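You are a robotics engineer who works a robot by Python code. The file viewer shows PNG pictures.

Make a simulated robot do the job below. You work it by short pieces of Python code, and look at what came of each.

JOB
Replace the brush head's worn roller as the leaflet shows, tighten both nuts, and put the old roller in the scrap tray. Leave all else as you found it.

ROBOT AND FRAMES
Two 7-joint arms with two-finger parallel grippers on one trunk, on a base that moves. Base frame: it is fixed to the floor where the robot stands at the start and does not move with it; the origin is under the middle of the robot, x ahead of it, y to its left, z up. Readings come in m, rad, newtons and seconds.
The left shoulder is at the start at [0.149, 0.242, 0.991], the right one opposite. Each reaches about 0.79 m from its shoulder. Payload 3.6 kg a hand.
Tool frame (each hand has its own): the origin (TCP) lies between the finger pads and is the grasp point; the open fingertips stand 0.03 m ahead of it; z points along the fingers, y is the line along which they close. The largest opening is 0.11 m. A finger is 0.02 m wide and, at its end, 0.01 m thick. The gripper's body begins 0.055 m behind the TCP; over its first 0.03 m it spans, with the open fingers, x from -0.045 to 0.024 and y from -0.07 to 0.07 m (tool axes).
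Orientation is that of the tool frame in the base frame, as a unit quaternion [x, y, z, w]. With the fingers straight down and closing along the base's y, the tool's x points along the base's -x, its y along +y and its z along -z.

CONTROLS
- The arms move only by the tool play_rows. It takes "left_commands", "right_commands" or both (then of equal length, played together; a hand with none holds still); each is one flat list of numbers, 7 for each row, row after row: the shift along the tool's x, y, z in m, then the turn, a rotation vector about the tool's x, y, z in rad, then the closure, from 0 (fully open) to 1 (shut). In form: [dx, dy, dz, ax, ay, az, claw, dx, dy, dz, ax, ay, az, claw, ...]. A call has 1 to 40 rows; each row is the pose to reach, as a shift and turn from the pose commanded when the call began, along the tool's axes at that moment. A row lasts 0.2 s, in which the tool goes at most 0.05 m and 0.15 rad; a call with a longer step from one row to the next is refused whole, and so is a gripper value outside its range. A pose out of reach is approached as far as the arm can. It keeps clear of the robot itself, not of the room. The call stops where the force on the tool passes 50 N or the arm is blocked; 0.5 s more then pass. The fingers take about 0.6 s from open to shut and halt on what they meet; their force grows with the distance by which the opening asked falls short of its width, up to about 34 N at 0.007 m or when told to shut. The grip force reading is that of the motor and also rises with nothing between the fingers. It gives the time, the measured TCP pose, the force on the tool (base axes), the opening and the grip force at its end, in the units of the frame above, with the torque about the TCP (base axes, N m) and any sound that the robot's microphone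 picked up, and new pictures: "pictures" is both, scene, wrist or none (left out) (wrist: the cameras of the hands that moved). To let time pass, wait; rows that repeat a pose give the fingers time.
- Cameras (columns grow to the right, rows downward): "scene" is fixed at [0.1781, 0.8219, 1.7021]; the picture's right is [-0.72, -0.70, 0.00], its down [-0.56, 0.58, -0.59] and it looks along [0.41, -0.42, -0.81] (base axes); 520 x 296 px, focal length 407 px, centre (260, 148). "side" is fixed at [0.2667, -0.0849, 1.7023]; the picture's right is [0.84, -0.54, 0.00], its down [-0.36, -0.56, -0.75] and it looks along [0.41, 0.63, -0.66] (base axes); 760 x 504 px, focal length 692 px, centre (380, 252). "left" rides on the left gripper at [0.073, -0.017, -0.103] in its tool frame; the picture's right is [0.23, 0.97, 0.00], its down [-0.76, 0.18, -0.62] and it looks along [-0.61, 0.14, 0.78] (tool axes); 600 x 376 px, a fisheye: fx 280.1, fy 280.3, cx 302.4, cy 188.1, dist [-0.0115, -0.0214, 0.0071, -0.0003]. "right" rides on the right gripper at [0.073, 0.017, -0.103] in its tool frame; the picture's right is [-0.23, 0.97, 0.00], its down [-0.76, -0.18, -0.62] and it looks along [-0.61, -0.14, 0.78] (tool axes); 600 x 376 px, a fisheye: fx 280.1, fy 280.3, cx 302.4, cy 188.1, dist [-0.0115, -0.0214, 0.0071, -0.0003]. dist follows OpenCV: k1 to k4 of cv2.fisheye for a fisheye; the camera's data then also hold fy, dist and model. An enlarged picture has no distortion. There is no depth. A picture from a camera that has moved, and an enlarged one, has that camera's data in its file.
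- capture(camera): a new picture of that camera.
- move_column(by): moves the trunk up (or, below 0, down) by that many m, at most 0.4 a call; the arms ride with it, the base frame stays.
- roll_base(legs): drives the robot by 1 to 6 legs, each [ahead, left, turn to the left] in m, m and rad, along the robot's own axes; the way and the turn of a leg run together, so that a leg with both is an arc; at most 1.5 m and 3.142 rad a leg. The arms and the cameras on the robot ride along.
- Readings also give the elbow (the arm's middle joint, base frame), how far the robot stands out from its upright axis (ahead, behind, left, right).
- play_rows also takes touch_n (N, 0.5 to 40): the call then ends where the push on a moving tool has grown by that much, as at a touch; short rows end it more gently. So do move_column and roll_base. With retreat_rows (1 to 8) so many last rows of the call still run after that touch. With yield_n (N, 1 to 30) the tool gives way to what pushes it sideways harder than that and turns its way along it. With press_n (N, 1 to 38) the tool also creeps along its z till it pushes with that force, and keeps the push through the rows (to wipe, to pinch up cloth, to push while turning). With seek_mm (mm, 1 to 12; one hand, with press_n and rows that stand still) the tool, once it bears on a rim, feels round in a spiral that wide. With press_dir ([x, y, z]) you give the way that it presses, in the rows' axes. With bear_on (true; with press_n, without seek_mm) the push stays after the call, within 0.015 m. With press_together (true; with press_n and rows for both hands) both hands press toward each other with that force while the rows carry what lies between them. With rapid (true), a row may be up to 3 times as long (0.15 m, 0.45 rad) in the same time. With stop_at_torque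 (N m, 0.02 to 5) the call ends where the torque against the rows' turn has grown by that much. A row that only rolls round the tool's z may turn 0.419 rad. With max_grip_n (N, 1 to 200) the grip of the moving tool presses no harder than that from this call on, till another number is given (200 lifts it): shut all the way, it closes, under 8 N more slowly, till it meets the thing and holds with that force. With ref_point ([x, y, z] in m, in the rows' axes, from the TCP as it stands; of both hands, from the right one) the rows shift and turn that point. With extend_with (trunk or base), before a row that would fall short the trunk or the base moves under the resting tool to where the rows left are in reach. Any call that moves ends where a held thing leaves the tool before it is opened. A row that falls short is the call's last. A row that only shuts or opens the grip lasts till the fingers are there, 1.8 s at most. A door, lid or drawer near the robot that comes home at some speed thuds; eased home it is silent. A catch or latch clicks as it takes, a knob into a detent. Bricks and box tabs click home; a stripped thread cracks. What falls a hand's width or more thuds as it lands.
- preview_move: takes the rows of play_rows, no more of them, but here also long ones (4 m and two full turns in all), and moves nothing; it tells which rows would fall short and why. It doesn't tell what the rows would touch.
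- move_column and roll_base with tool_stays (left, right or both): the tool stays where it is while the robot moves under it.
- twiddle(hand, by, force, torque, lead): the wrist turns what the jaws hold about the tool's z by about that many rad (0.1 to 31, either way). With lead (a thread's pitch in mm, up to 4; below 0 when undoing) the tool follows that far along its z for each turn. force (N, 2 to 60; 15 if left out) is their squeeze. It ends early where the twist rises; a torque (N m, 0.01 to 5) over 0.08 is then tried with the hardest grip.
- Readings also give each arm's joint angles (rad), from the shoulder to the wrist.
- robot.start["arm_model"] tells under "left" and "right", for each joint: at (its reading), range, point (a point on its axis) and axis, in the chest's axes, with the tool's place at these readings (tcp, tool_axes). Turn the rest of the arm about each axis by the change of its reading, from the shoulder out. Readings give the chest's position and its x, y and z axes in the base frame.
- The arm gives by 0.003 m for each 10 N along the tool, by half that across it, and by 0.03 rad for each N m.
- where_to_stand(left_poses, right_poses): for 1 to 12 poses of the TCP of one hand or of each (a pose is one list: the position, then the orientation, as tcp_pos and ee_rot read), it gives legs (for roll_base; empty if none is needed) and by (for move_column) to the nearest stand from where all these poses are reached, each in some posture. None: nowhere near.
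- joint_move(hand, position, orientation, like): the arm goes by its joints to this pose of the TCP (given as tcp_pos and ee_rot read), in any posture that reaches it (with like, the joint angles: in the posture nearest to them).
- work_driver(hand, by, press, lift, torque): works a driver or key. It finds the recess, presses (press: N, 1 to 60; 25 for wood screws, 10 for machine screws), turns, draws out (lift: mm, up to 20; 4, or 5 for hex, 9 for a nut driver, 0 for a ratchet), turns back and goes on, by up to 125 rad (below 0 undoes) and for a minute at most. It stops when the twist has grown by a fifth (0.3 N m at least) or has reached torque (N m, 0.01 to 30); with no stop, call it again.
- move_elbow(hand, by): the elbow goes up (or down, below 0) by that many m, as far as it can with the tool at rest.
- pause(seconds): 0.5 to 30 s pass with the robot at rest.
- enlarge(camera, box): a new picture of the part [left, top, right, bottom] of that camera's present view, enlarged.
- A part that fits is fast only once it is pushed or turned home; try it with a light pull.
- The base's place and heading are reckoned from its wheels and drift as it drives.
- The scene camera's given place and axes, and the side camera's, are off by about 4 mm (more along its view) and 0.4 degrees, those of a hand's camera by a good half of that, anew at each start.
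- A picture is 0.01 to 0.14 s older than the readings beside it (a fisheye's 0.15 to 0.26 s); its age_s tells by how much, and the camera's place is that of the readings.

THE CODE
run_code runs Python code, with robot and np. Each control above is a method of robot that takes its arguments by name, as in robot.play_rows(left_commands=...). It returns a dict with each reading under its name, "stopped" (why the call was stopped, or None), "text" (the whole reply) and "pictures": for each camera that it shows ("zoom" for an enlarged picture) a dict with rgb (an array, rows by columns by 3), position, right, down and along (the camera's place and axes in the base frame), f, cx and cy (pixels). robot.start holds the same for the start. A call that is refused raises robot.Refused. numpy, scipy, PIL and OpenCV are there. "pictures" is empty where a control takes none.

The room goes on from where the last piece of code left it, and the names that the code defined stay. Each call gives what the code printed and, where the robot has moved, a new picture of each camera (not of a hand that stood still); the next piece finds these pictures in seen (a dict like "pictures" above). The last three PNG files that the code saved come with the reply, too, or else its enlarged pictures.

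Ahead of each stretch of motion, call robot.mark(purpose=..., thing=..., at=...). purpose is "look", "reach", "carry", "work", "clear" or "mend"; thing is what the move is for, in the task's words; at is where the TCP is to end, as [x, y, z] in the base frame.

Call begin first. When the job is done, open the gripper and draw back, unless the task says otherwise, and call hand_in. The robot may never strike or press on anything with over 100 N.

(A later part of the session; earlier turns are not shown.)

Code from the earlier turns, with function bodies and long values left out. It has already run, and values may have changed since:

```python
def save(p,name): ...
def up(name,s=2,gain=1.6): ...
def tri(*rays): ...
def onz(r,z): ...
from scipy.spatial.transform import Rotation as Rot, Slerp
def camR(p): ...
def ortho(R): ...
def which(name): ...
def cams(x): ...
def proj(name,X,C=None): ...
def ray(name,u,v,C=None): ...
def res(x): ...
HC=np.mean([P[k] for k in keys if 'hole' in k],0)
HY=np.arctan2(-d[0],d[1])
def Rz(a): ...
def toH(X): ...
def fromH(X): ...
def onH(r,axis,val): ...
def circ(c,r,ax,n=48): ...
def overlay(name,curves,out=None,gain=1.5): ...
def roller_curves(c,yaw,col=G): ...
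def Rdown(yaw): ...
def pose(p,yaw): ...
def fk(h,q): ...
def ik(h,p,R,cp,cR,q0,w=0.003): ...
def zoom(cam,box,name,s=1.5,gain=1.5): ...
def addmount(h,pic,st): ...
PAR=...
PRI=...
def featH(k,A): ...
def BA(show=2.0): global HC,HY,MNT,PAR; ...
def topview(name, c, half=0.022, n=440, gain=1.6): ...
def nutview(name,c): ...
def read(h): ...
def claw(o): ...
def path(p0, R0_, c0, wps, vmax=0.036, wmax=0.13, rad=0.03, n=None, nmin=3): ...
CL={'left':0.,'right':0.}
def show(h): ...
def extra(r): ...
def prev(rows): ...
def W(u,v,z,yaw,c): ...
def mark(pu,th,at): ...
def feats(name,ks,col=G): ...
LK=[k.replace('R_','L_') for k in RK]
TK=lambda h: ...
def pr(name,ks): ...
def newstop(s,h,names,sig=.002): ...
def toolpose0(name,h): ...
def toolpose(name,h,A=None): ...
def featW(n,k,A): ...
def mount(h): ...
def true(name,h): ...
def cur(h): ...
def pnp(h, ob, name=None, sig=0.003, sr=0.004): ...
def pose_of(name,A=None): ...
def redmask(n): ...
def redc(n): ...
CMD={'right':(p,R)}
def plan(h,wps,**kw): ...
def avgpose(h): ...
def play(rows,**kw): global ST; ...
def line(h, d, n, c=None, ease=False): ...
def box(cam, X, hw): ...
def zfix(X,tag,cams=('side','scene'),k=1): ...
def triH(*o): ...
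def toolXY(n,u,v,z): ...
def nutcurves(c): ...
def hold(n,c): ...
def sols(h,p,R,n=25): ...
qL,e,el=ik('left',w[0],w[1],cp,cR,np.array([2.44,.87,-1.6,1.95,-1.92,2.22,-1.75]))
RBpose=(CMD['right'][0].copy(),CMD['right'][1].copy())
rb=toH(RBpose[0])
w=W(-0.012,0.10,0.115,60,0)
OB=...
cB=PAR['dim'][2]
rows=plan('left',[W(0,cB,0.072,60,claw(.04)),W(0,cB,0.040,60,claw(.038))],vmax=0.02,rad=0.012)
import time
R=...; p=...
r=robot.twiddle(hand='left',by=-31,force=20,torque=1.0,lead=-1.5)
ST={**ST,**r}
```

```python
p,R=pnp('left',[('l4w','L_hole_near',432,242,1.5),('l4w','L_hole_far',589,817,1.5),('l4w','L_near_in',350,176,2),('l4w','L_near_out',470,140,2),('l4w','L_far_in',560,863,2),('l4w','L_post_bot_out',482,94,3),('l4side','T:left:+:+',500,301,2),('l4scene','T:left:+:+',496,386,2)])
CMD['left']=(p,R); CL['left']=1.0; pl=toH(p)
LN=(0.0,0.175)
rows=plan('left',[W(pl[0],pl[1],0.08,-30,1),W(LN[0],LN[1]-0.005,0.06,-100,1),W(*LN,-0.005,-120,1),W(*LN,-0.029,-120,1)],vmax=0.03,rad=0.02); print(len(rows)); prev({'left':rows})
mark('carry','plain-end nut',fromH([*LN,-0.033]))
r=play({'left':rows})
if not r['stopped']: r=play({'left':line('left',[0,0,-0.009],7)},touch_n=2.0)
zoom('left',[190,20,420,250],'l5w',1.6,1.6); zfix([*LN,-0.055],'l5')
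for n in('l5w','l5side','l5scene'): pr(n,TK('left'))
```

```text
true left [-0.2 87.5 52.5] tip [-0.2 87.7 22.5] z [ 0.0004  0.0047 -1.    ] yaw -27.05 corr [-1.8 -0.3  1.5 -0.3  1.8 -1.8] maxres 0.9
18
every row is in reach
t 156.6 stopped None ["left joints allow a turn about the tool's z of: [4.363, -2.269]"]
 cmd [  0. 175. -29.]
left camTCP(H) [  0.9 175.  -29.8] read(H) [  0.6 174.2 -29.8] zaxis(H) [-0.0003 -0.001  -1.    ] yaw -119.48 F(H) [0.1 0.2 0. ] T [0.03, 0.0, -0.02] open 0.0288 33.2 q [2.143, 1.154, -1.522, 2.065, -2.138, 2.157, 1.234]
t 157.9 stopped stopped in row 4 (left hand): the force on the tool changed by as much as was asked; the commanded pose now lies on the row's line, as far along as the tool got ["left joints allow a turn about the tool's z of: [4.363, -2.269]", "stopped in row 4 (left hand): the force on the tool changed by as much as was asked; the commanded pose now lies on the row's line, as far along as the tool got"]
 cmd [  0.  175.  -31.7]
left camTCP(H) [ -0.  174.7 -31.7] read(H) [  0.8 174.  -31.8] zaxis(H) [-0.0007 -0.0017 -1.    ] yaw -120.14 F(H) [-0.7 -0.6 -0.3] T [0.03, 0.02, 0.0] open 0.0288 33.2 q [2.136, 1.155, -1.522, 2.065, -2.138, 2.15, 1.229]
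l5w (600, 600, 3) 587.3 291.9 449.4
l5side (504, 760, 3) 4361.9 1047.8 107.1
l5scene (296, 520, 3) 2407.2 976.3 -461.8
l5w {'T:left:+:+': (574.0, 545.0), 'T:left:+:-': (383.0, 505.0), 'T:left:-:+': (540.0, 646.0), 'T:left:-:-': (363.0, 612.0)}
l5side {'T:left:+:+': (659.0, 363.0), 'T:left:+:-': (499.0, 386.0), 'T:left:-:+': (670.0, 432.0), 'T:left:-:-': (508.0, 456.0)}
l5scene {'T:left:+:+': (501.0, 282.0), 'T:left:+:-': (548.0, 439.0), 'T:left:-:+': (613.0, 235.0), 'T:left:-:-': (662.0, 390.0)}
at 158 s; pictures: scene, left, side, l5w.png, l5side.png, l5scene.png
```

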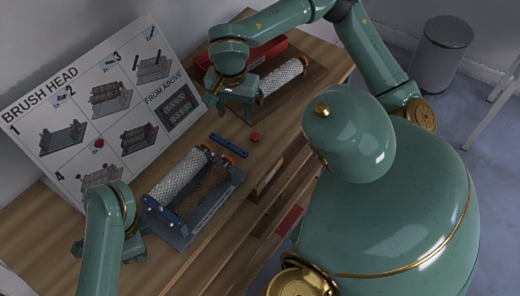

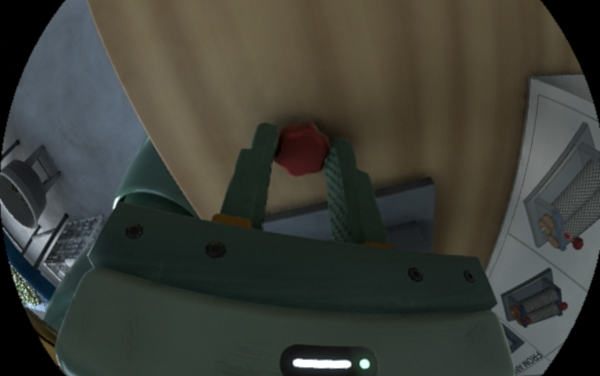

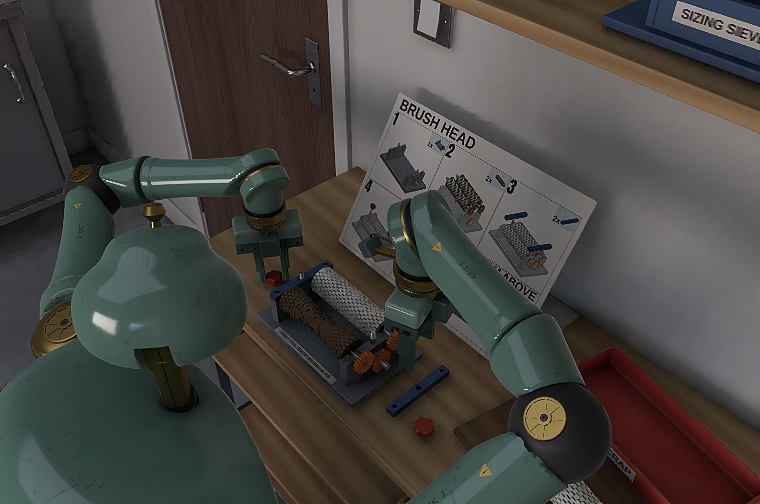

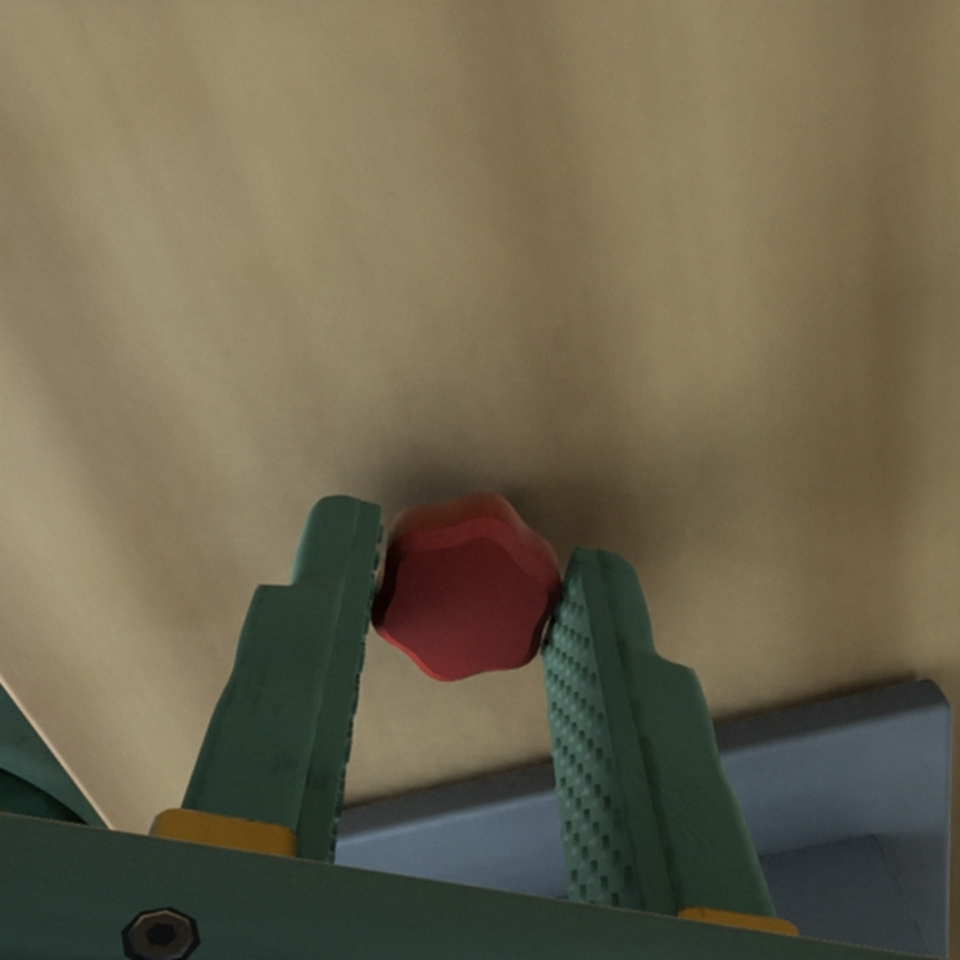

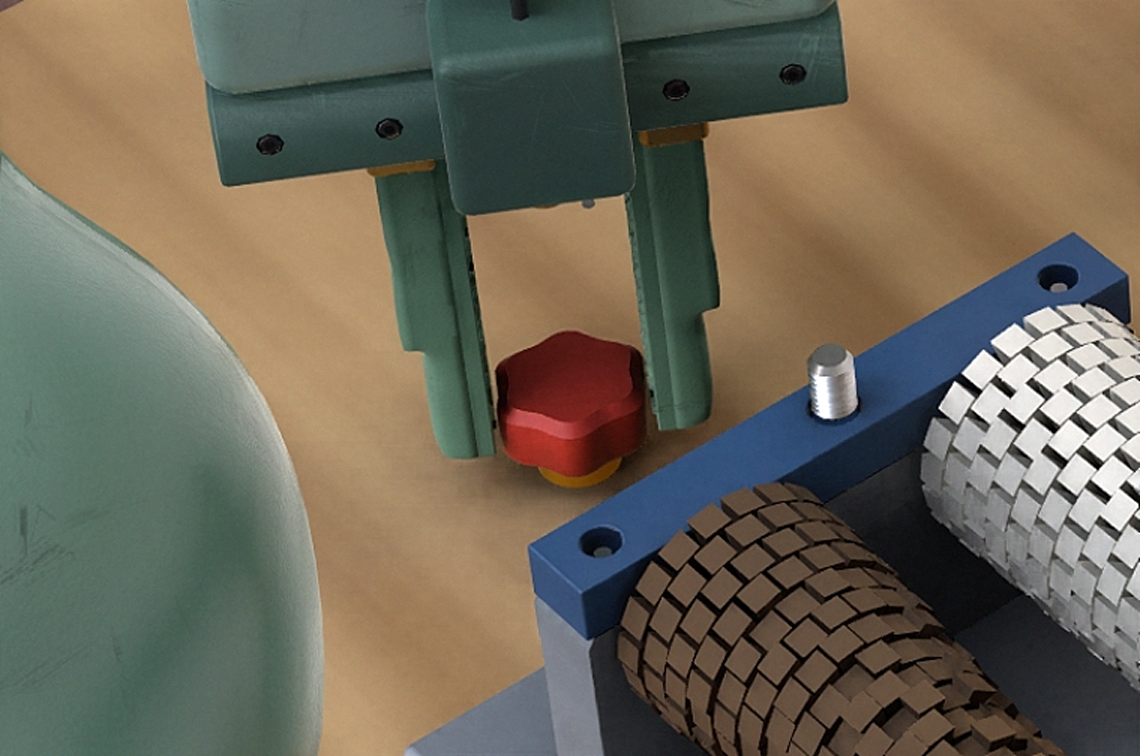

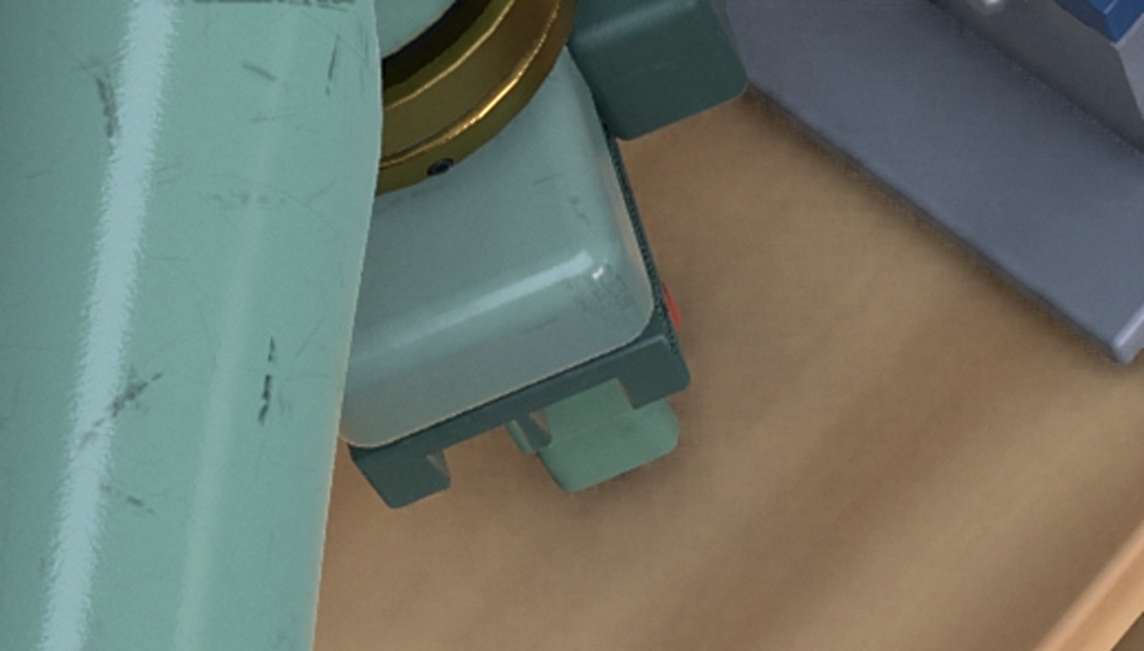

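```python
print(onH(ray('l5side',570,374),1,0.175),onH(ray('l5side',570,374),2,-0.0522))
p,R=pnp('left',[('l5side','T:left:-:+',658,431,1.5),('l5side','T:left:-:-',496,455,1.5)],name='l5w',sig=.001)
zoom('side',box('side',[*LN,-.055],40),'l5b',1.5,2.2)
ln=toH(CMD['left'][0]); ln[2]=-0.0312; CMD['left']=(fromH(ln),CMD['left'][1])
mark('clear','plain-end nut',fromH([ln[0],ln[1],0.0]))
r=play({'left':hold(1,claw(0.041))})
zoom('side',box('side',[*LN,-.055],40),'l5c',1.5,2.2); print(redc('l5b'),redc('l5c'))
rows=plan('left',[W(ln[0],ln[1],0.005,-120,claw(.041)),W(ln[0],ln[1]-.012,0.068,-145,claw(.035)),W(0,cB,0.072,-180,claw(.026)),W(0,cB,0.04,-180,claw(.026))],vmax=0.03,rad=0.02); prev({'left':rows})
mark('reach','plain-end bar',fromH([0,cB,0.023]))
r=play({'left':rows}); time.sleep(.4)
zoom('left',[190,20,420,250],'l6w',1.8,1.6); zfix([0,cB,0.015],'l6')
for n in('l6w','l6side','l6scene'): pr(n,LK+['L_stud']+TK('left'))
```

```text
[ -0.7422 175.     -52.5288] [ -0.9213 174.6909 -52.2   ]
true left [ -1.  175.5 -31.5] tip [ -1.  175.4 -61.5] z [-0.001  -0.0015 -1.    ] yaw -120.14 corr [-1.1  0.6  0.2  0.2  0.3  0. ] maxres 1.1
l5b (504, 760, 3) 4361.9 1047.8 107.1
t 158.6 stopped None ["left joints allow a turn about the tool's z of: [4.363, -2.269]"]
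 cmd [  0.  175.  -31.2]
left camTCP(H) [  2.2 174.5 -32.7] read(H) [  2.8 173.6 -32.8] zaxis(H) [-0.0022 -0.003  -1.    ] yaw -120.04 F(H) [-0.5  0.2 -0.5] T [0.01, -0.01, -0.01] open 0.041 0.0 q [2.135, 1.154, -1.522, 2.063, -2.14, 2.149, 1.227]
l5c (504, 760, 3) 4361.9 1047.8 107.1
[566.0725 395.0213] [566.8876 395.3315]
every row is in reach
t 161.9 stopped None ["left joints allow a turn about the tool's z of: [3.316, -2.967]"]
 cmd [-0.  87.8 40. ]
left camTCP(H) [ 1.  88.3 38.9] read(H) [ 1.9 86.5 39.5] zaxis(H) [-0.0003  0.0037 -1.    ] yaw 179.88 F(H) [ 0.2  0.2 -0.2] T [0.01, 0.0, 0.02] open 0.025 0.1 q [2.325, 0.878, -1.524, 1.99, -1.998, 2.225, 0.363]
l6w (600, 600, 3) 587.3 291.9 449.4
l6side (504, 760, 3) 4361.9 877.7 132.3
l6scene (296, 520, 3) 2407.2 852.0 -201.3
l6w {'L_hole_near': (464.0, 870.0), 'L_hole_far': (619.0, 271.0), 'L_nut': (526.0, 702.0), 'L_near_in': (495.0, 916.0), 'L_near_out': (412.0, 902.0), 'L_far_in': (706.0, 198.0), 'L_far_out': (577.0, 164.0), 'L_stud': (527.0, 671.0), 'T:left:+:+': (633.0, 610.0), 'T:left:+:-': (445.0, 571.0), 'T:left:-:+': (595.0, 725.0), 'T:left:-:-': (421.0, 691.0)}
l6side {'L_hole_near': (346.0, 580.0), 'L_hole_far': (803.0, 315.0), 'L_nut': (571.0, 358.0), 'L_near_in': (327.0, 631.0), 'L_near_out': (273.0, 583.0), 'L_far_in': (873.0, 312.0), 'L_far_out': (818.0, 269.0), 'L_stud': (575.0, 393.0), 'T:left:+:+': (680.0, 416.0), 'T:left:+:-': (588.0, 339.0), 'T:left:-:+': (589.0, 468.0), 'T:left:-:-': (498.0, 390.0)}
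l6scene {'L_hole_near': (819.0, 520.0), 'L_hole_far': (375.0, 210.0), 'L_nut': (568.0, 304.0), 'L_near_in': (895.0, 515.0), 'L_near_out': (832.0, 587.0), 'L_far_in': (366.0, 148.0), 'L_far_out': (301.0, 214.0), 'L_stud': (578.0, 327.0), 'T:left:+:+': (590.0, 236.0), 'T:left:+:-': (479.0, 351.0), 'T:left:-:+': (677.0, 296.0), 'T:left:-:-': (566.0, 414.0)}
at 162 s; pictures: scene, left, side, l6w.png, l6side.png, l6scene.png
```

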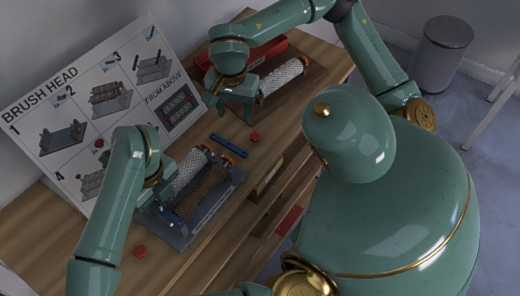

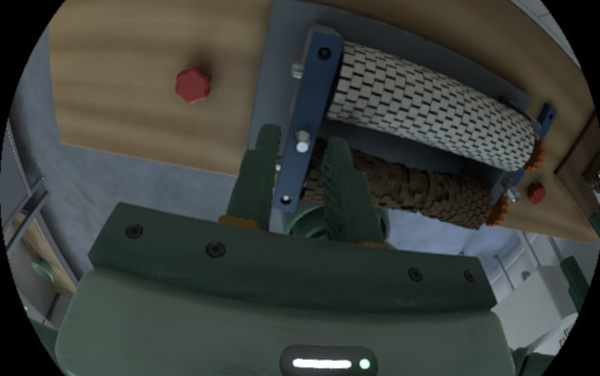

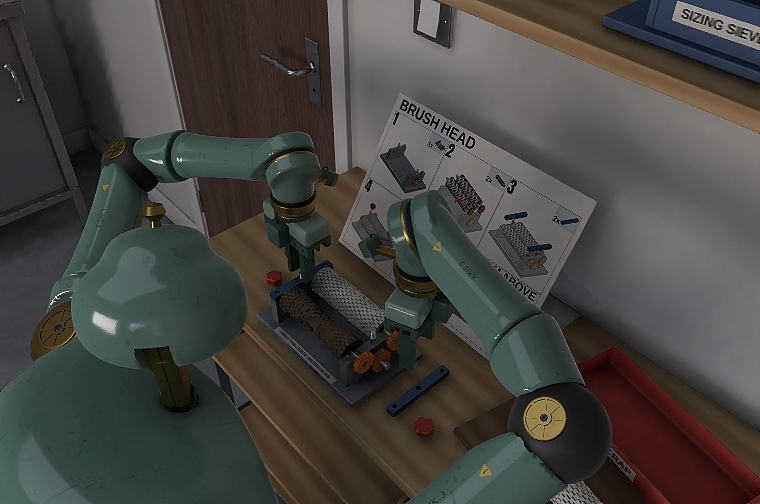

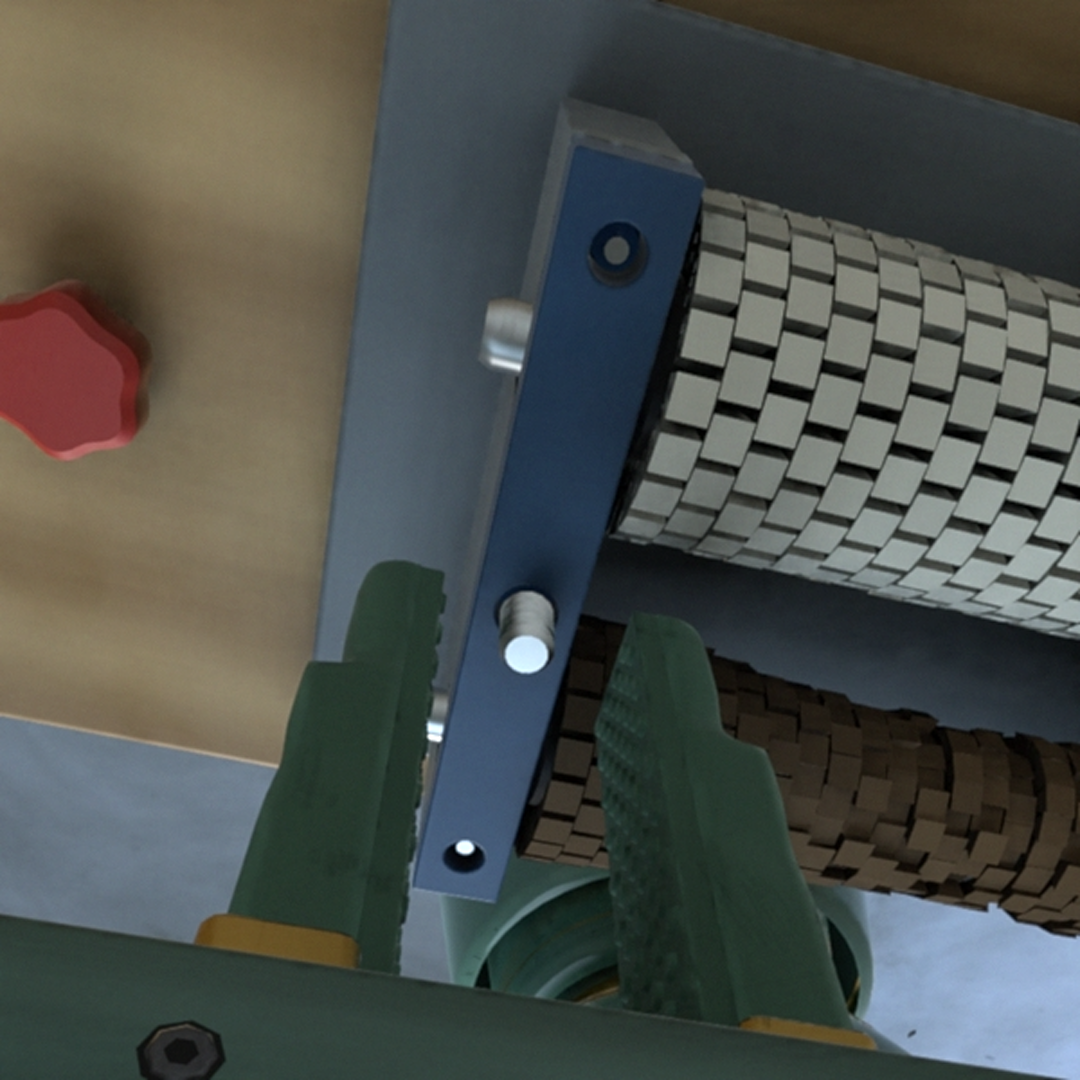

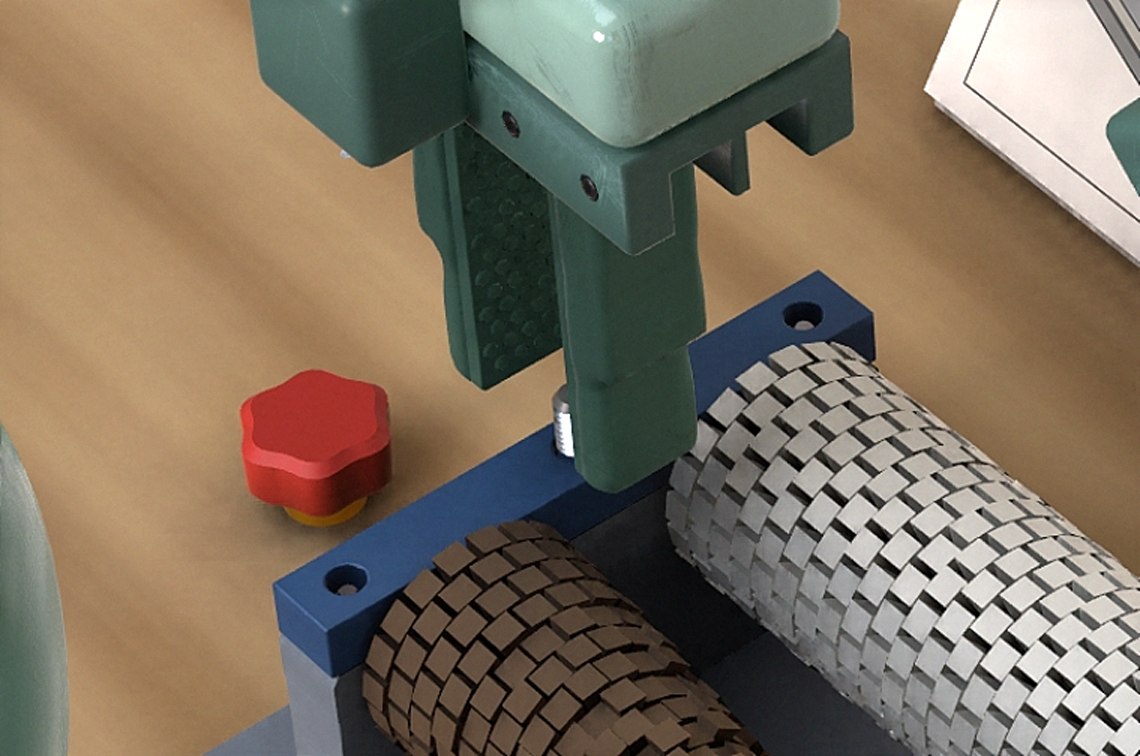

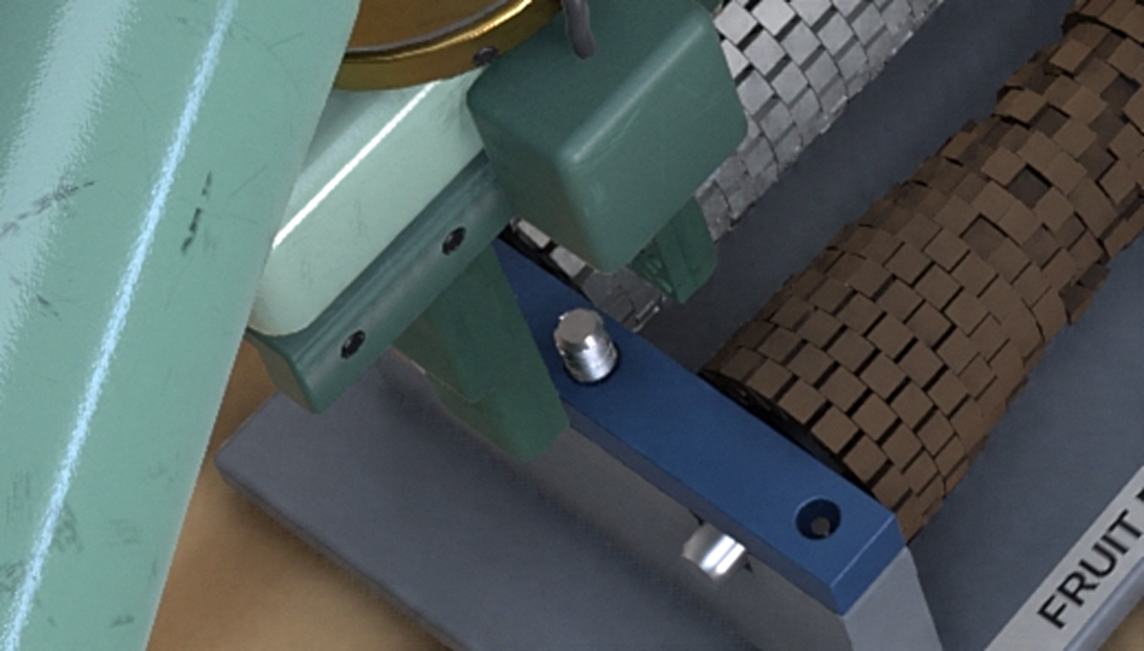

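```python
p,R=pnp('left',[('l6w','L_hole_near',464,856,1.5),('l6w','L_hole_far',618,254,1.5),('l6w','L_near_in',496,902,2),('l6w','L_near_out',413,888,2),('l6w','L_far_in',705,179,2),('l6w','L_far_out',576,145,2),('l6w','L_stud',527,654,1.5),('l6side','T:left:-:-',485,390,1.5),('l6scene','T:left:-:+',682,304,2),('l6scene','T:left:-:-',570,423,2)])
CMD['left']=(p,CMD['left'][1]); pl=toH(p)
r=play({'left':line('left',np.array([0,cB,0.0225])-pl,6)},touch_n=3.0)
assert not r['stopped']
r=play({'left':hold(1,1.0)}); assert 0.011<r['left_opening']<0.018
LBgrip=(CMD['left'][0].copy(),CMD['left'][1].copy())
zoom('left',[190,20,420,250],'l7w',1.8,1.6); zfix([0,cB,0.015],'l7')
mark('carry','plain-end bar',fromH([0,0.22,0.085]))
r=play({'left':line('left',[0,0,0.028],7)},touch_n=12); assert not r['stopped']
LBup=(CMD['left'][0].copy(),CMD['left'][1].copy())
zoom('left',[190,20,420,250],'l8w',1.8,1.6); zfix([0,cB,0.015],'l8')
def pad(a,b,delay=0):
    b=np.vstack([np.c_[np.zeros((delay,6)),np.full(delay,b[0,6])],b]) if delay else b
    n=max(len(a),len(b)); f=lambda x:np.vstack([x]+[x[-1:]]*(n-len(x))); return f(a),f(b)
UO=-0.0328
a=plan('left',[W(0,cB,0.075,180,1),W(0,0.22,0.085,180,1)],vmax=0.03,rad=0.02)
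b=plan('right',[W(UO,-0.005,0.08,-90,claw(.054)),W(UO,0,0.05,-90,claw(.054))],vmax=0.03,rad=0.02)
a,b=pad(a,b,2); prev({'left':a,'right':b})
mark('reach','worn roller',fromH([UO,0,0.001]))
r=play({'left':a,'right':b}); time.sleep(.4)
zoom('right',[170,0,420,250],'o1w',1.7,1.8); zoom('scene',[125,135,255,255],'o1scene',2.5,1.8); zoom('left',[380,40,560,220],'o1l',1.6,1.6)
for n in('o1w','o1scene'): pr(n,['R_stud','L_stud']+TK('right'))
```

```text
true left [-0.4 87.7 40.6] tip [-0.5 87.9 10.6] z [-0.0031  0.0041 -1.    ] yaw 179.84 corr [-1.4 -0.8  1.7 -0.1  2.8 -0.7] maxres 2.3
t 163.5 stopped None ["left joints allow a turn about the tool's z of: [3.491, -2.967]"]
 cmd [ 0.  87.8 22.5]
left camTCP(H) [ 1.7 88.7 20.9] read(H) [ 2.8 87.5 20.6] zaxis(H) [-0.0024  0.0009 -1.    ] yaw 179.78 F(H) [ 0.  -0.3  0.3] T [0.02, 0.01, 0.02] open 0.025 0.1 q [2.278, 0.89, -1.525, 2.018, -2.012, 2.185, 0.394]
t 164.1 stopped None ["left joints allow a turn about the tool's z of: [3.491, -2.967]"]
 cmd [ 0.  87.8 22.5]
left camTCP(H) [ 1.5 88.3 21. ] read(H) [ 2.7 87.  20.8] zaxis(H) [-0.003   0.0009 -1.    ] yaw 179.79 F(H) [-0.4 -0.4  0.9] T [0.01, 0.04, -0.01] open 0.0148 34.1 q [2.279, 0.888, -1.525, 2.018, -2.012, 2.185, 0.396]
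l7w (600, 600, 3) 587.3 291.9 449.4
l7side (504, 760, 3) 4361.9 877.7 132.3
l7scene (296, 520, 3) 2407.2 852.0 -201.3
t 165.9 stopped None ["left joints allow a turn about the tool's z of: [3.316, -2.967]"]
 cmd [ 0.  87.8 50.5]
left camTCP(H) [ 1.9 88.5 49.6] read(H) [ 2.3 87.4 48.6] zaxis(H) [-0.0033  0.0022 -1.    ] yaw 179.9 F(H) [-0.3 -0.1 -0.6] T [-0.03, -0.02, 0.0] open 0.0148 34.3 q [2.349, 0.871, -1.524, 1.97, -1.993, 2.25, 0.339]
l8w (600, 600, 3) 587.3 291.9 449.4
l8side (504, 760, 3) 4361.9 877.7 132.3
l8scene (296, 520, 3) 2407.2 852.0 -201.3
every row is in reach
t 168.8 stopped None ["left joints allow a turn about the tool's z of: [2.793, -3.491]", "right joints allow a turn about the tool's z of: [3.665, -2.269]"]
 cmd [ -0. 220.  85.]
left camTCP(H) [  0.8 220.5  84.2] read(H) [  0.9 218.4  84. ] zaxis(H) [-0.0014  0.0029 -1.    ] yaw 179.98 F(H) [ 0.4 -1.  -0.2] T [0.03, -0.02, 0.0] open 0.0148 33.6 q [2.608, 1.136, -1.749, 1.843, -2.129, 2.45, -0.201]
 cmd [-32.8  -0.   50. ]
right camTCP(H) [-31.1   0.   49.4] read(H) [-30.   -0.7  49. ] zaxis(H) [-0.0012 -0.0076 -1.    ] yaw -90.15 F(H) [ 0.3 -0.1  0.1] T [-0.03, 0.04, -0.03] open 0.0548 0.1 q [2.482, -0.195, -1.637, 1.304, -1.623, 1.892, -0.703]
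o1w (600, 600, 3) 506.5 321.5 466.1
o1scene (296, 520, 3) 1003.0 432.7 32.1
o1l (600, 600, 3) 427.0 -122.2 470.7
o1w {'R_stud': (758.0, 933.0), 'T:right:+:+': (703.0, 580.0), 'T:right:+:-': (377.0, 650.0), 'T:right:-:+': (716.0, 681.0), 'T:right:-:-': (414.0, 740.0)}
o1scene {'R_stud': (787.0, 106.0), 'L_stud': (468.0, 445.0), 'T:right:+:+': (620.0, 278.0), 'T:right:+:-': (741.0, 356.0), 'T:right:-:+': (655.0, 240.0), 'T:right:-:-': (776.0, 317.0)}
at 169 s; pictures: scene, right, left, side, o1w.png, o1scene.png, o1l.png
```

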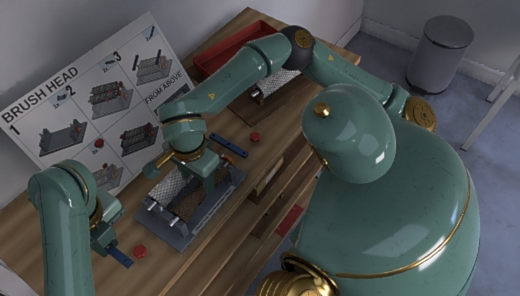

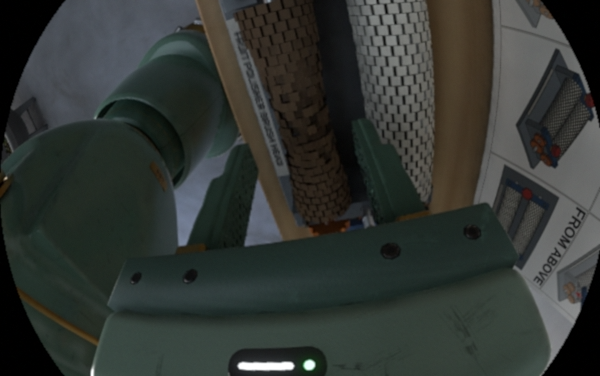

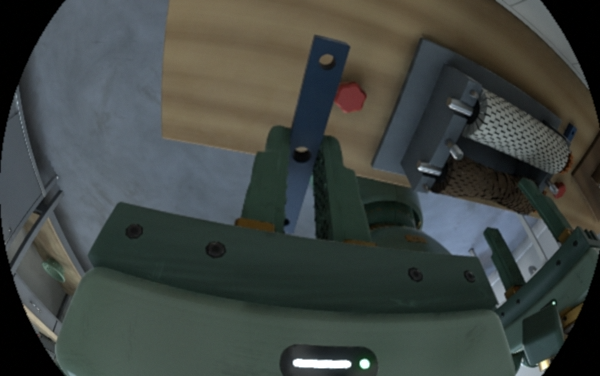

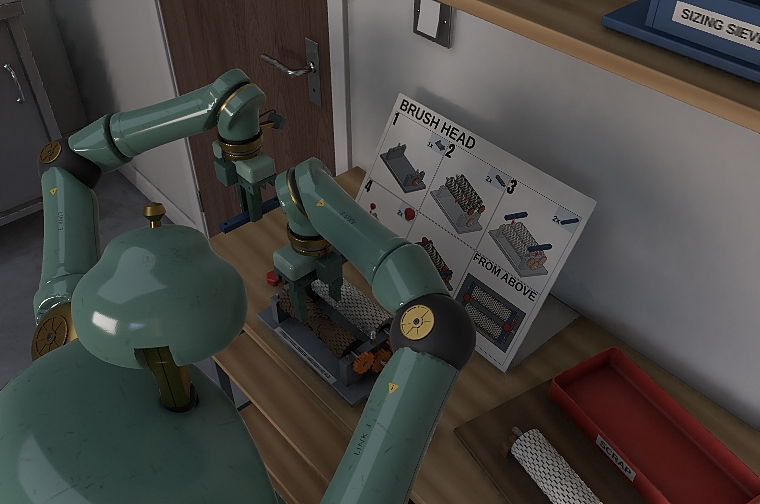

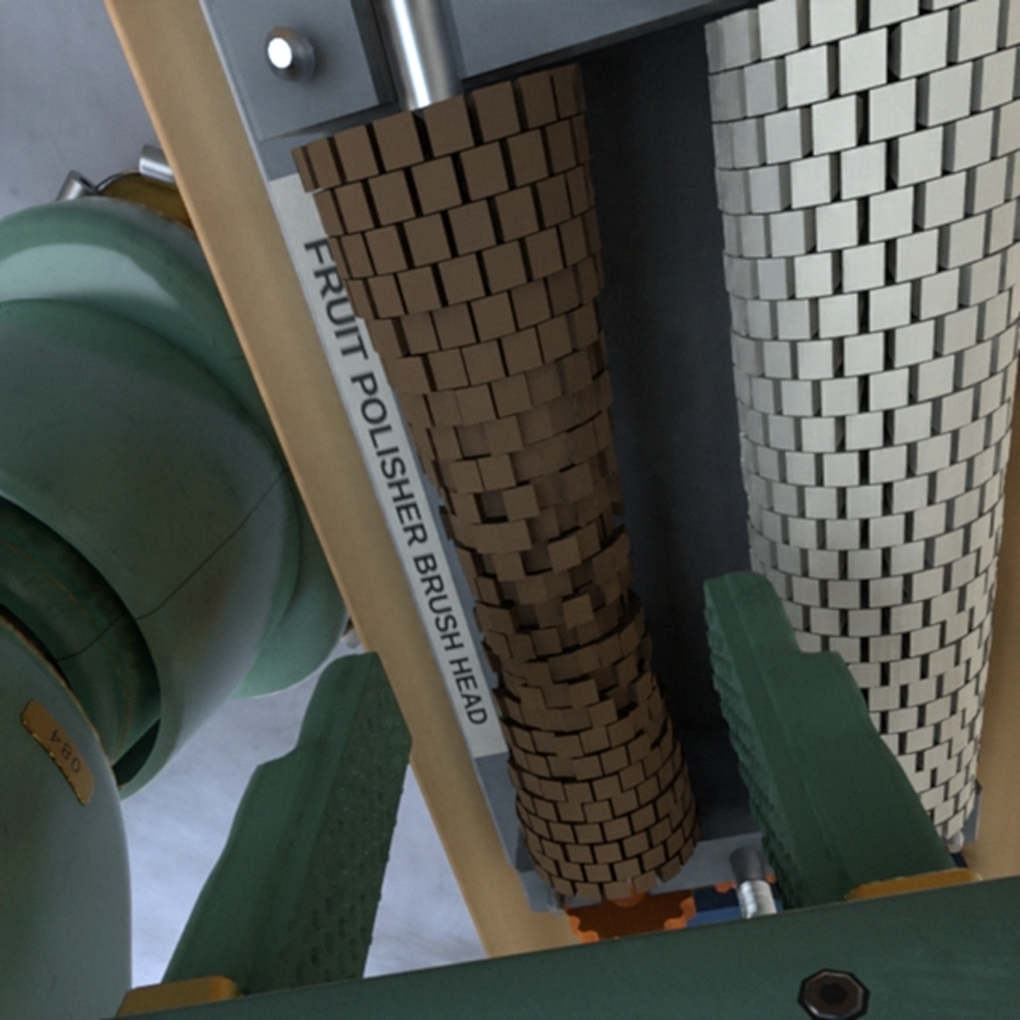

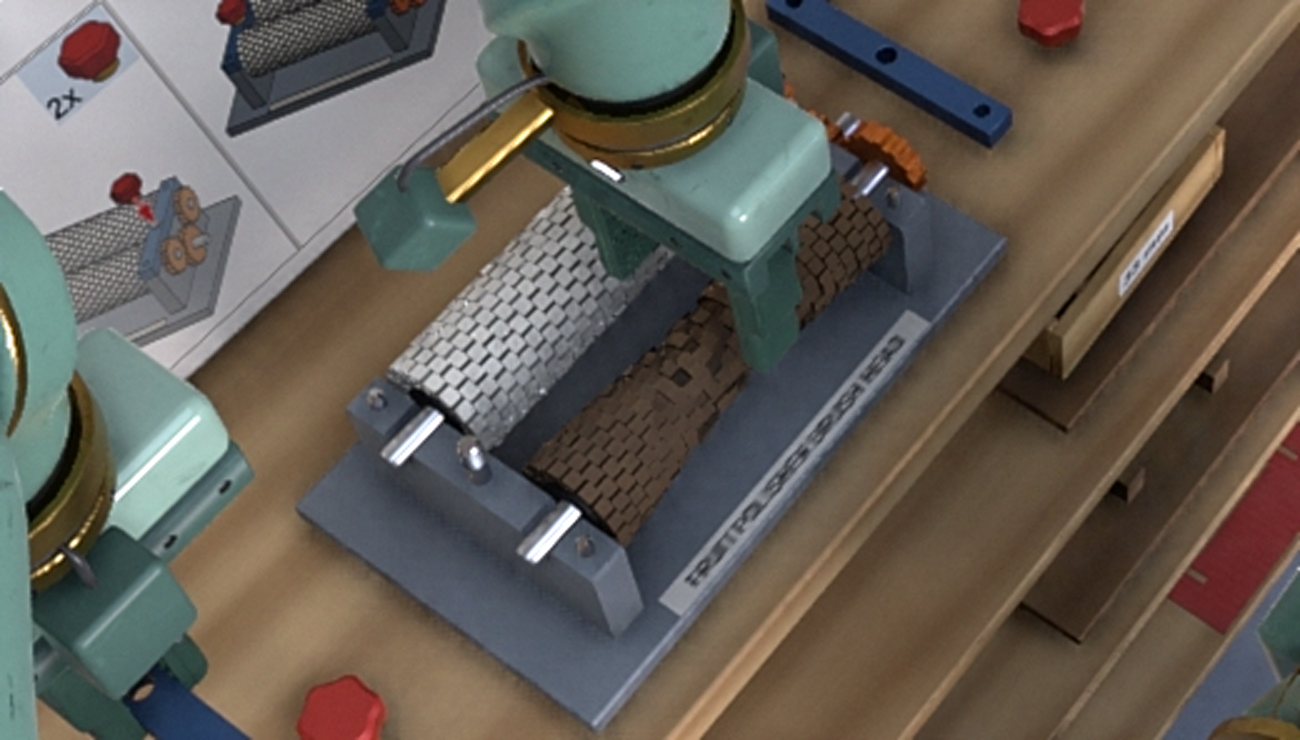

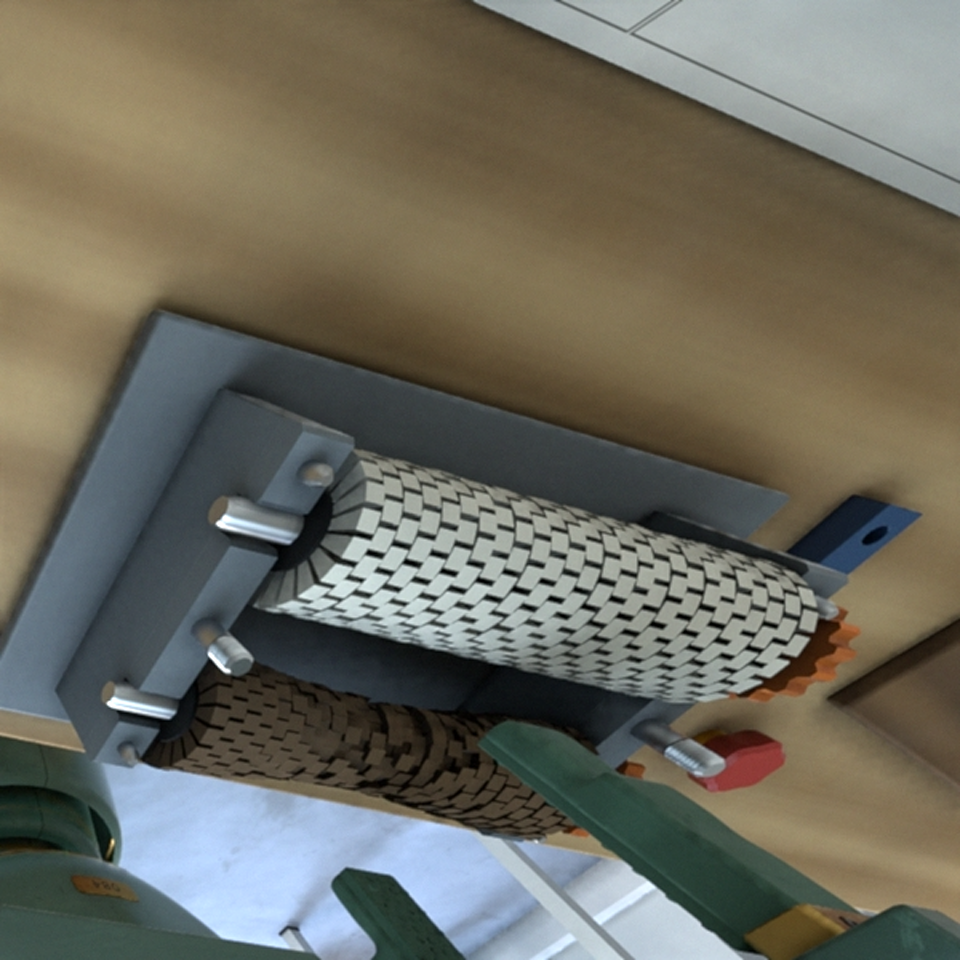

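```python
for s,sg in(('L',1),('R',-1)):
    PAR[s+'_pin_near']=np.array([-.0498,sg*cB,-.0026]); PAR[s+'_pin_far']=np.array([.0498,sg*cB,-.0026])
    for k in('_pin_near','_pin_far'): PRI[s+k]=(PAR[s+k].copy(),[.0003]*3)
p,R=pnp('right',[('o1w','L_pin_near',281,53,1.5),('o1w','L_post_top_near_in',261,143,3),('o1scene','T:right:+:+',626,278,1.5),('o1scene','T:right:+:-',745,360,1.5)],sig=.002)
TC=np.array([onH(ray('tray_scene',*q),2,-0.025) for q in[(403,437),(235,302),(652,58),(824,174)]])/1000; print(TC,TC.mean(0)); d=TC[0]+TC[1]-TC[2]-TC[3]; TY=np.degrees(np.arctan2(-d[0],d[1])); print(TY)
print(triH(('tray_scene',403,437),('new_side',253,196)),triH(('tray_scene',235,302),('new_side',404,119)))
po=(toH(p)+toH(CMD['right'][0]))/2; CMD['right']=(fromH(po),CMD['right'][1]); print(po)
assert abs(po[0]-UO)<0.002
r=play({'right':line('right',np.array([UO,-0.002,0.001])-po,6,ease=True)}); assert not r['stopped'] and np.linalg.norm(r['right_contact_force'])<4
r=play({'right':hold(1,1.0)})
zoom('right',[170,0,420,250],'o2w',1.7,1.8); zoom('left',[380,100,500,220],'o2l',1.6,1.6); zoom('scene',[128,180,204,240],'o2sL',2,1.6); zoom('scene',[178,132,254,192],'o2sR',2,1.6)
assert 0.025<r['right_opening']<0.048
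mark('carry','worn roller',fromH([*TC.mean(0)[:2],-0.022]))
r=play({'right':line('right',[0,0,0.022],5)},touch_n=15)
zoom('right',[170,0,420,250],'o3w',1.7,1.8); zoom('left',[380,100,500,220],'o3l',1.6,1.6); zoom('scene',[125,135,255,255],'o3scene',2.5,1.8)
```

```text
true right [-33.1  -0.1  51.2] tip [-33.1  -0.3  21.2] z [ 0.     -0.0073 -1.    ] yaw -90.19 corr [-2.2  0.1  1.3  0.9  0.3 -2.3] maxres 1.1
[[ 0.1554 -0.3095 -0.025 ]
 [ 0.2766 -0.3343 -0.025 ]
 [ 0.2201 -0.6    -0.025 ]
 [ 0.0972 -0.5737 -0.025 ]] [ 0.1873 -0.4544 -0.025 ]
-12.212102218800087
(array([ 155.3, -308.7,  -23.3]), [0.9, 0.9]) (array([ 276.3, -334.1,  -24.9]), [0.1, 0.1])
[-0.033  -0.      0.0506]
t 170.5 stopped None ["right joints allow a turn about the tool's z of: [3.665, -2.269]"]
 cmd [-32.8  -2.    1. ]
right camTCP(H) [-31.7  -2.2  -1. ] read(H) [-30.7  -3.4  -0.6] zaxis(H) [-0.0012 -0.0069 -1.    ] yaw -90.22 F(H) [ 0.8 -0.6 -0.7] T [-0.03, 0.02, -0.03] open 0.0548 0.0 q [2.386, -0.176, -1.674, 1.401, -1.665, 1.785, -0.595]
t 171.4 stopped None ["right joints allow a turn about the tool's z of: [3.665, -2.269]"]
 cmd [-32.8  -2.    1. ]
right camTCP(H) [-31.3  -1.8  -1.6] read(H) [-30.6  -3.2  -0.5] zaxis(H) [-0.006  -0.0066 -1.    ] yaw -90.18 F(H) [-1.8 -0.7  0.2] T [-0.07, 0.02, 0.01] open 0.0473 34.8 q [2.384, -0.178, -1.674, 1.396, -1.663, 1.789, -0.6]
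o2w (600, 600, 3) 506.5 321.5 466.1
o2l (600, 600, 3) 962.7 -275.3 427.3
o2sL (296, 520, 3) 2006.0 723.7 -157.9
o2sR (296, 520, 3) 2006.0 477.1 78.9
t 172.8 stopped None ["right joints allow a turn about the tool's z of: [3.665, -2.269]"]
 cmd [-32.8  -2.   23. ]
right camTCP(H) [-31.2  -1.1  20.2] read(H) [-28.9  -2.7  20.5] zaxis(H) [-0.0036 -0.0073 -1.    ] yaw -90.2 F(H) [-0.   0.5 -2.4] T [-0.03, 0.0, -0.01] open 0.0473 33.8 q [2.428, -0.182, -1.658, 1.363, -1.642, 1.831, -0.641]
o3w (600, 600, 3) 506.5 321.5 466.1
o3l (600, 600, 3) 962.7 -275.3 427.3
o3scene (296, 520, 3) 1003.0 432.7 32.1
at 173 s; pictures: scene, right, side, o3w.png, o3l.png, o3scene.png
```

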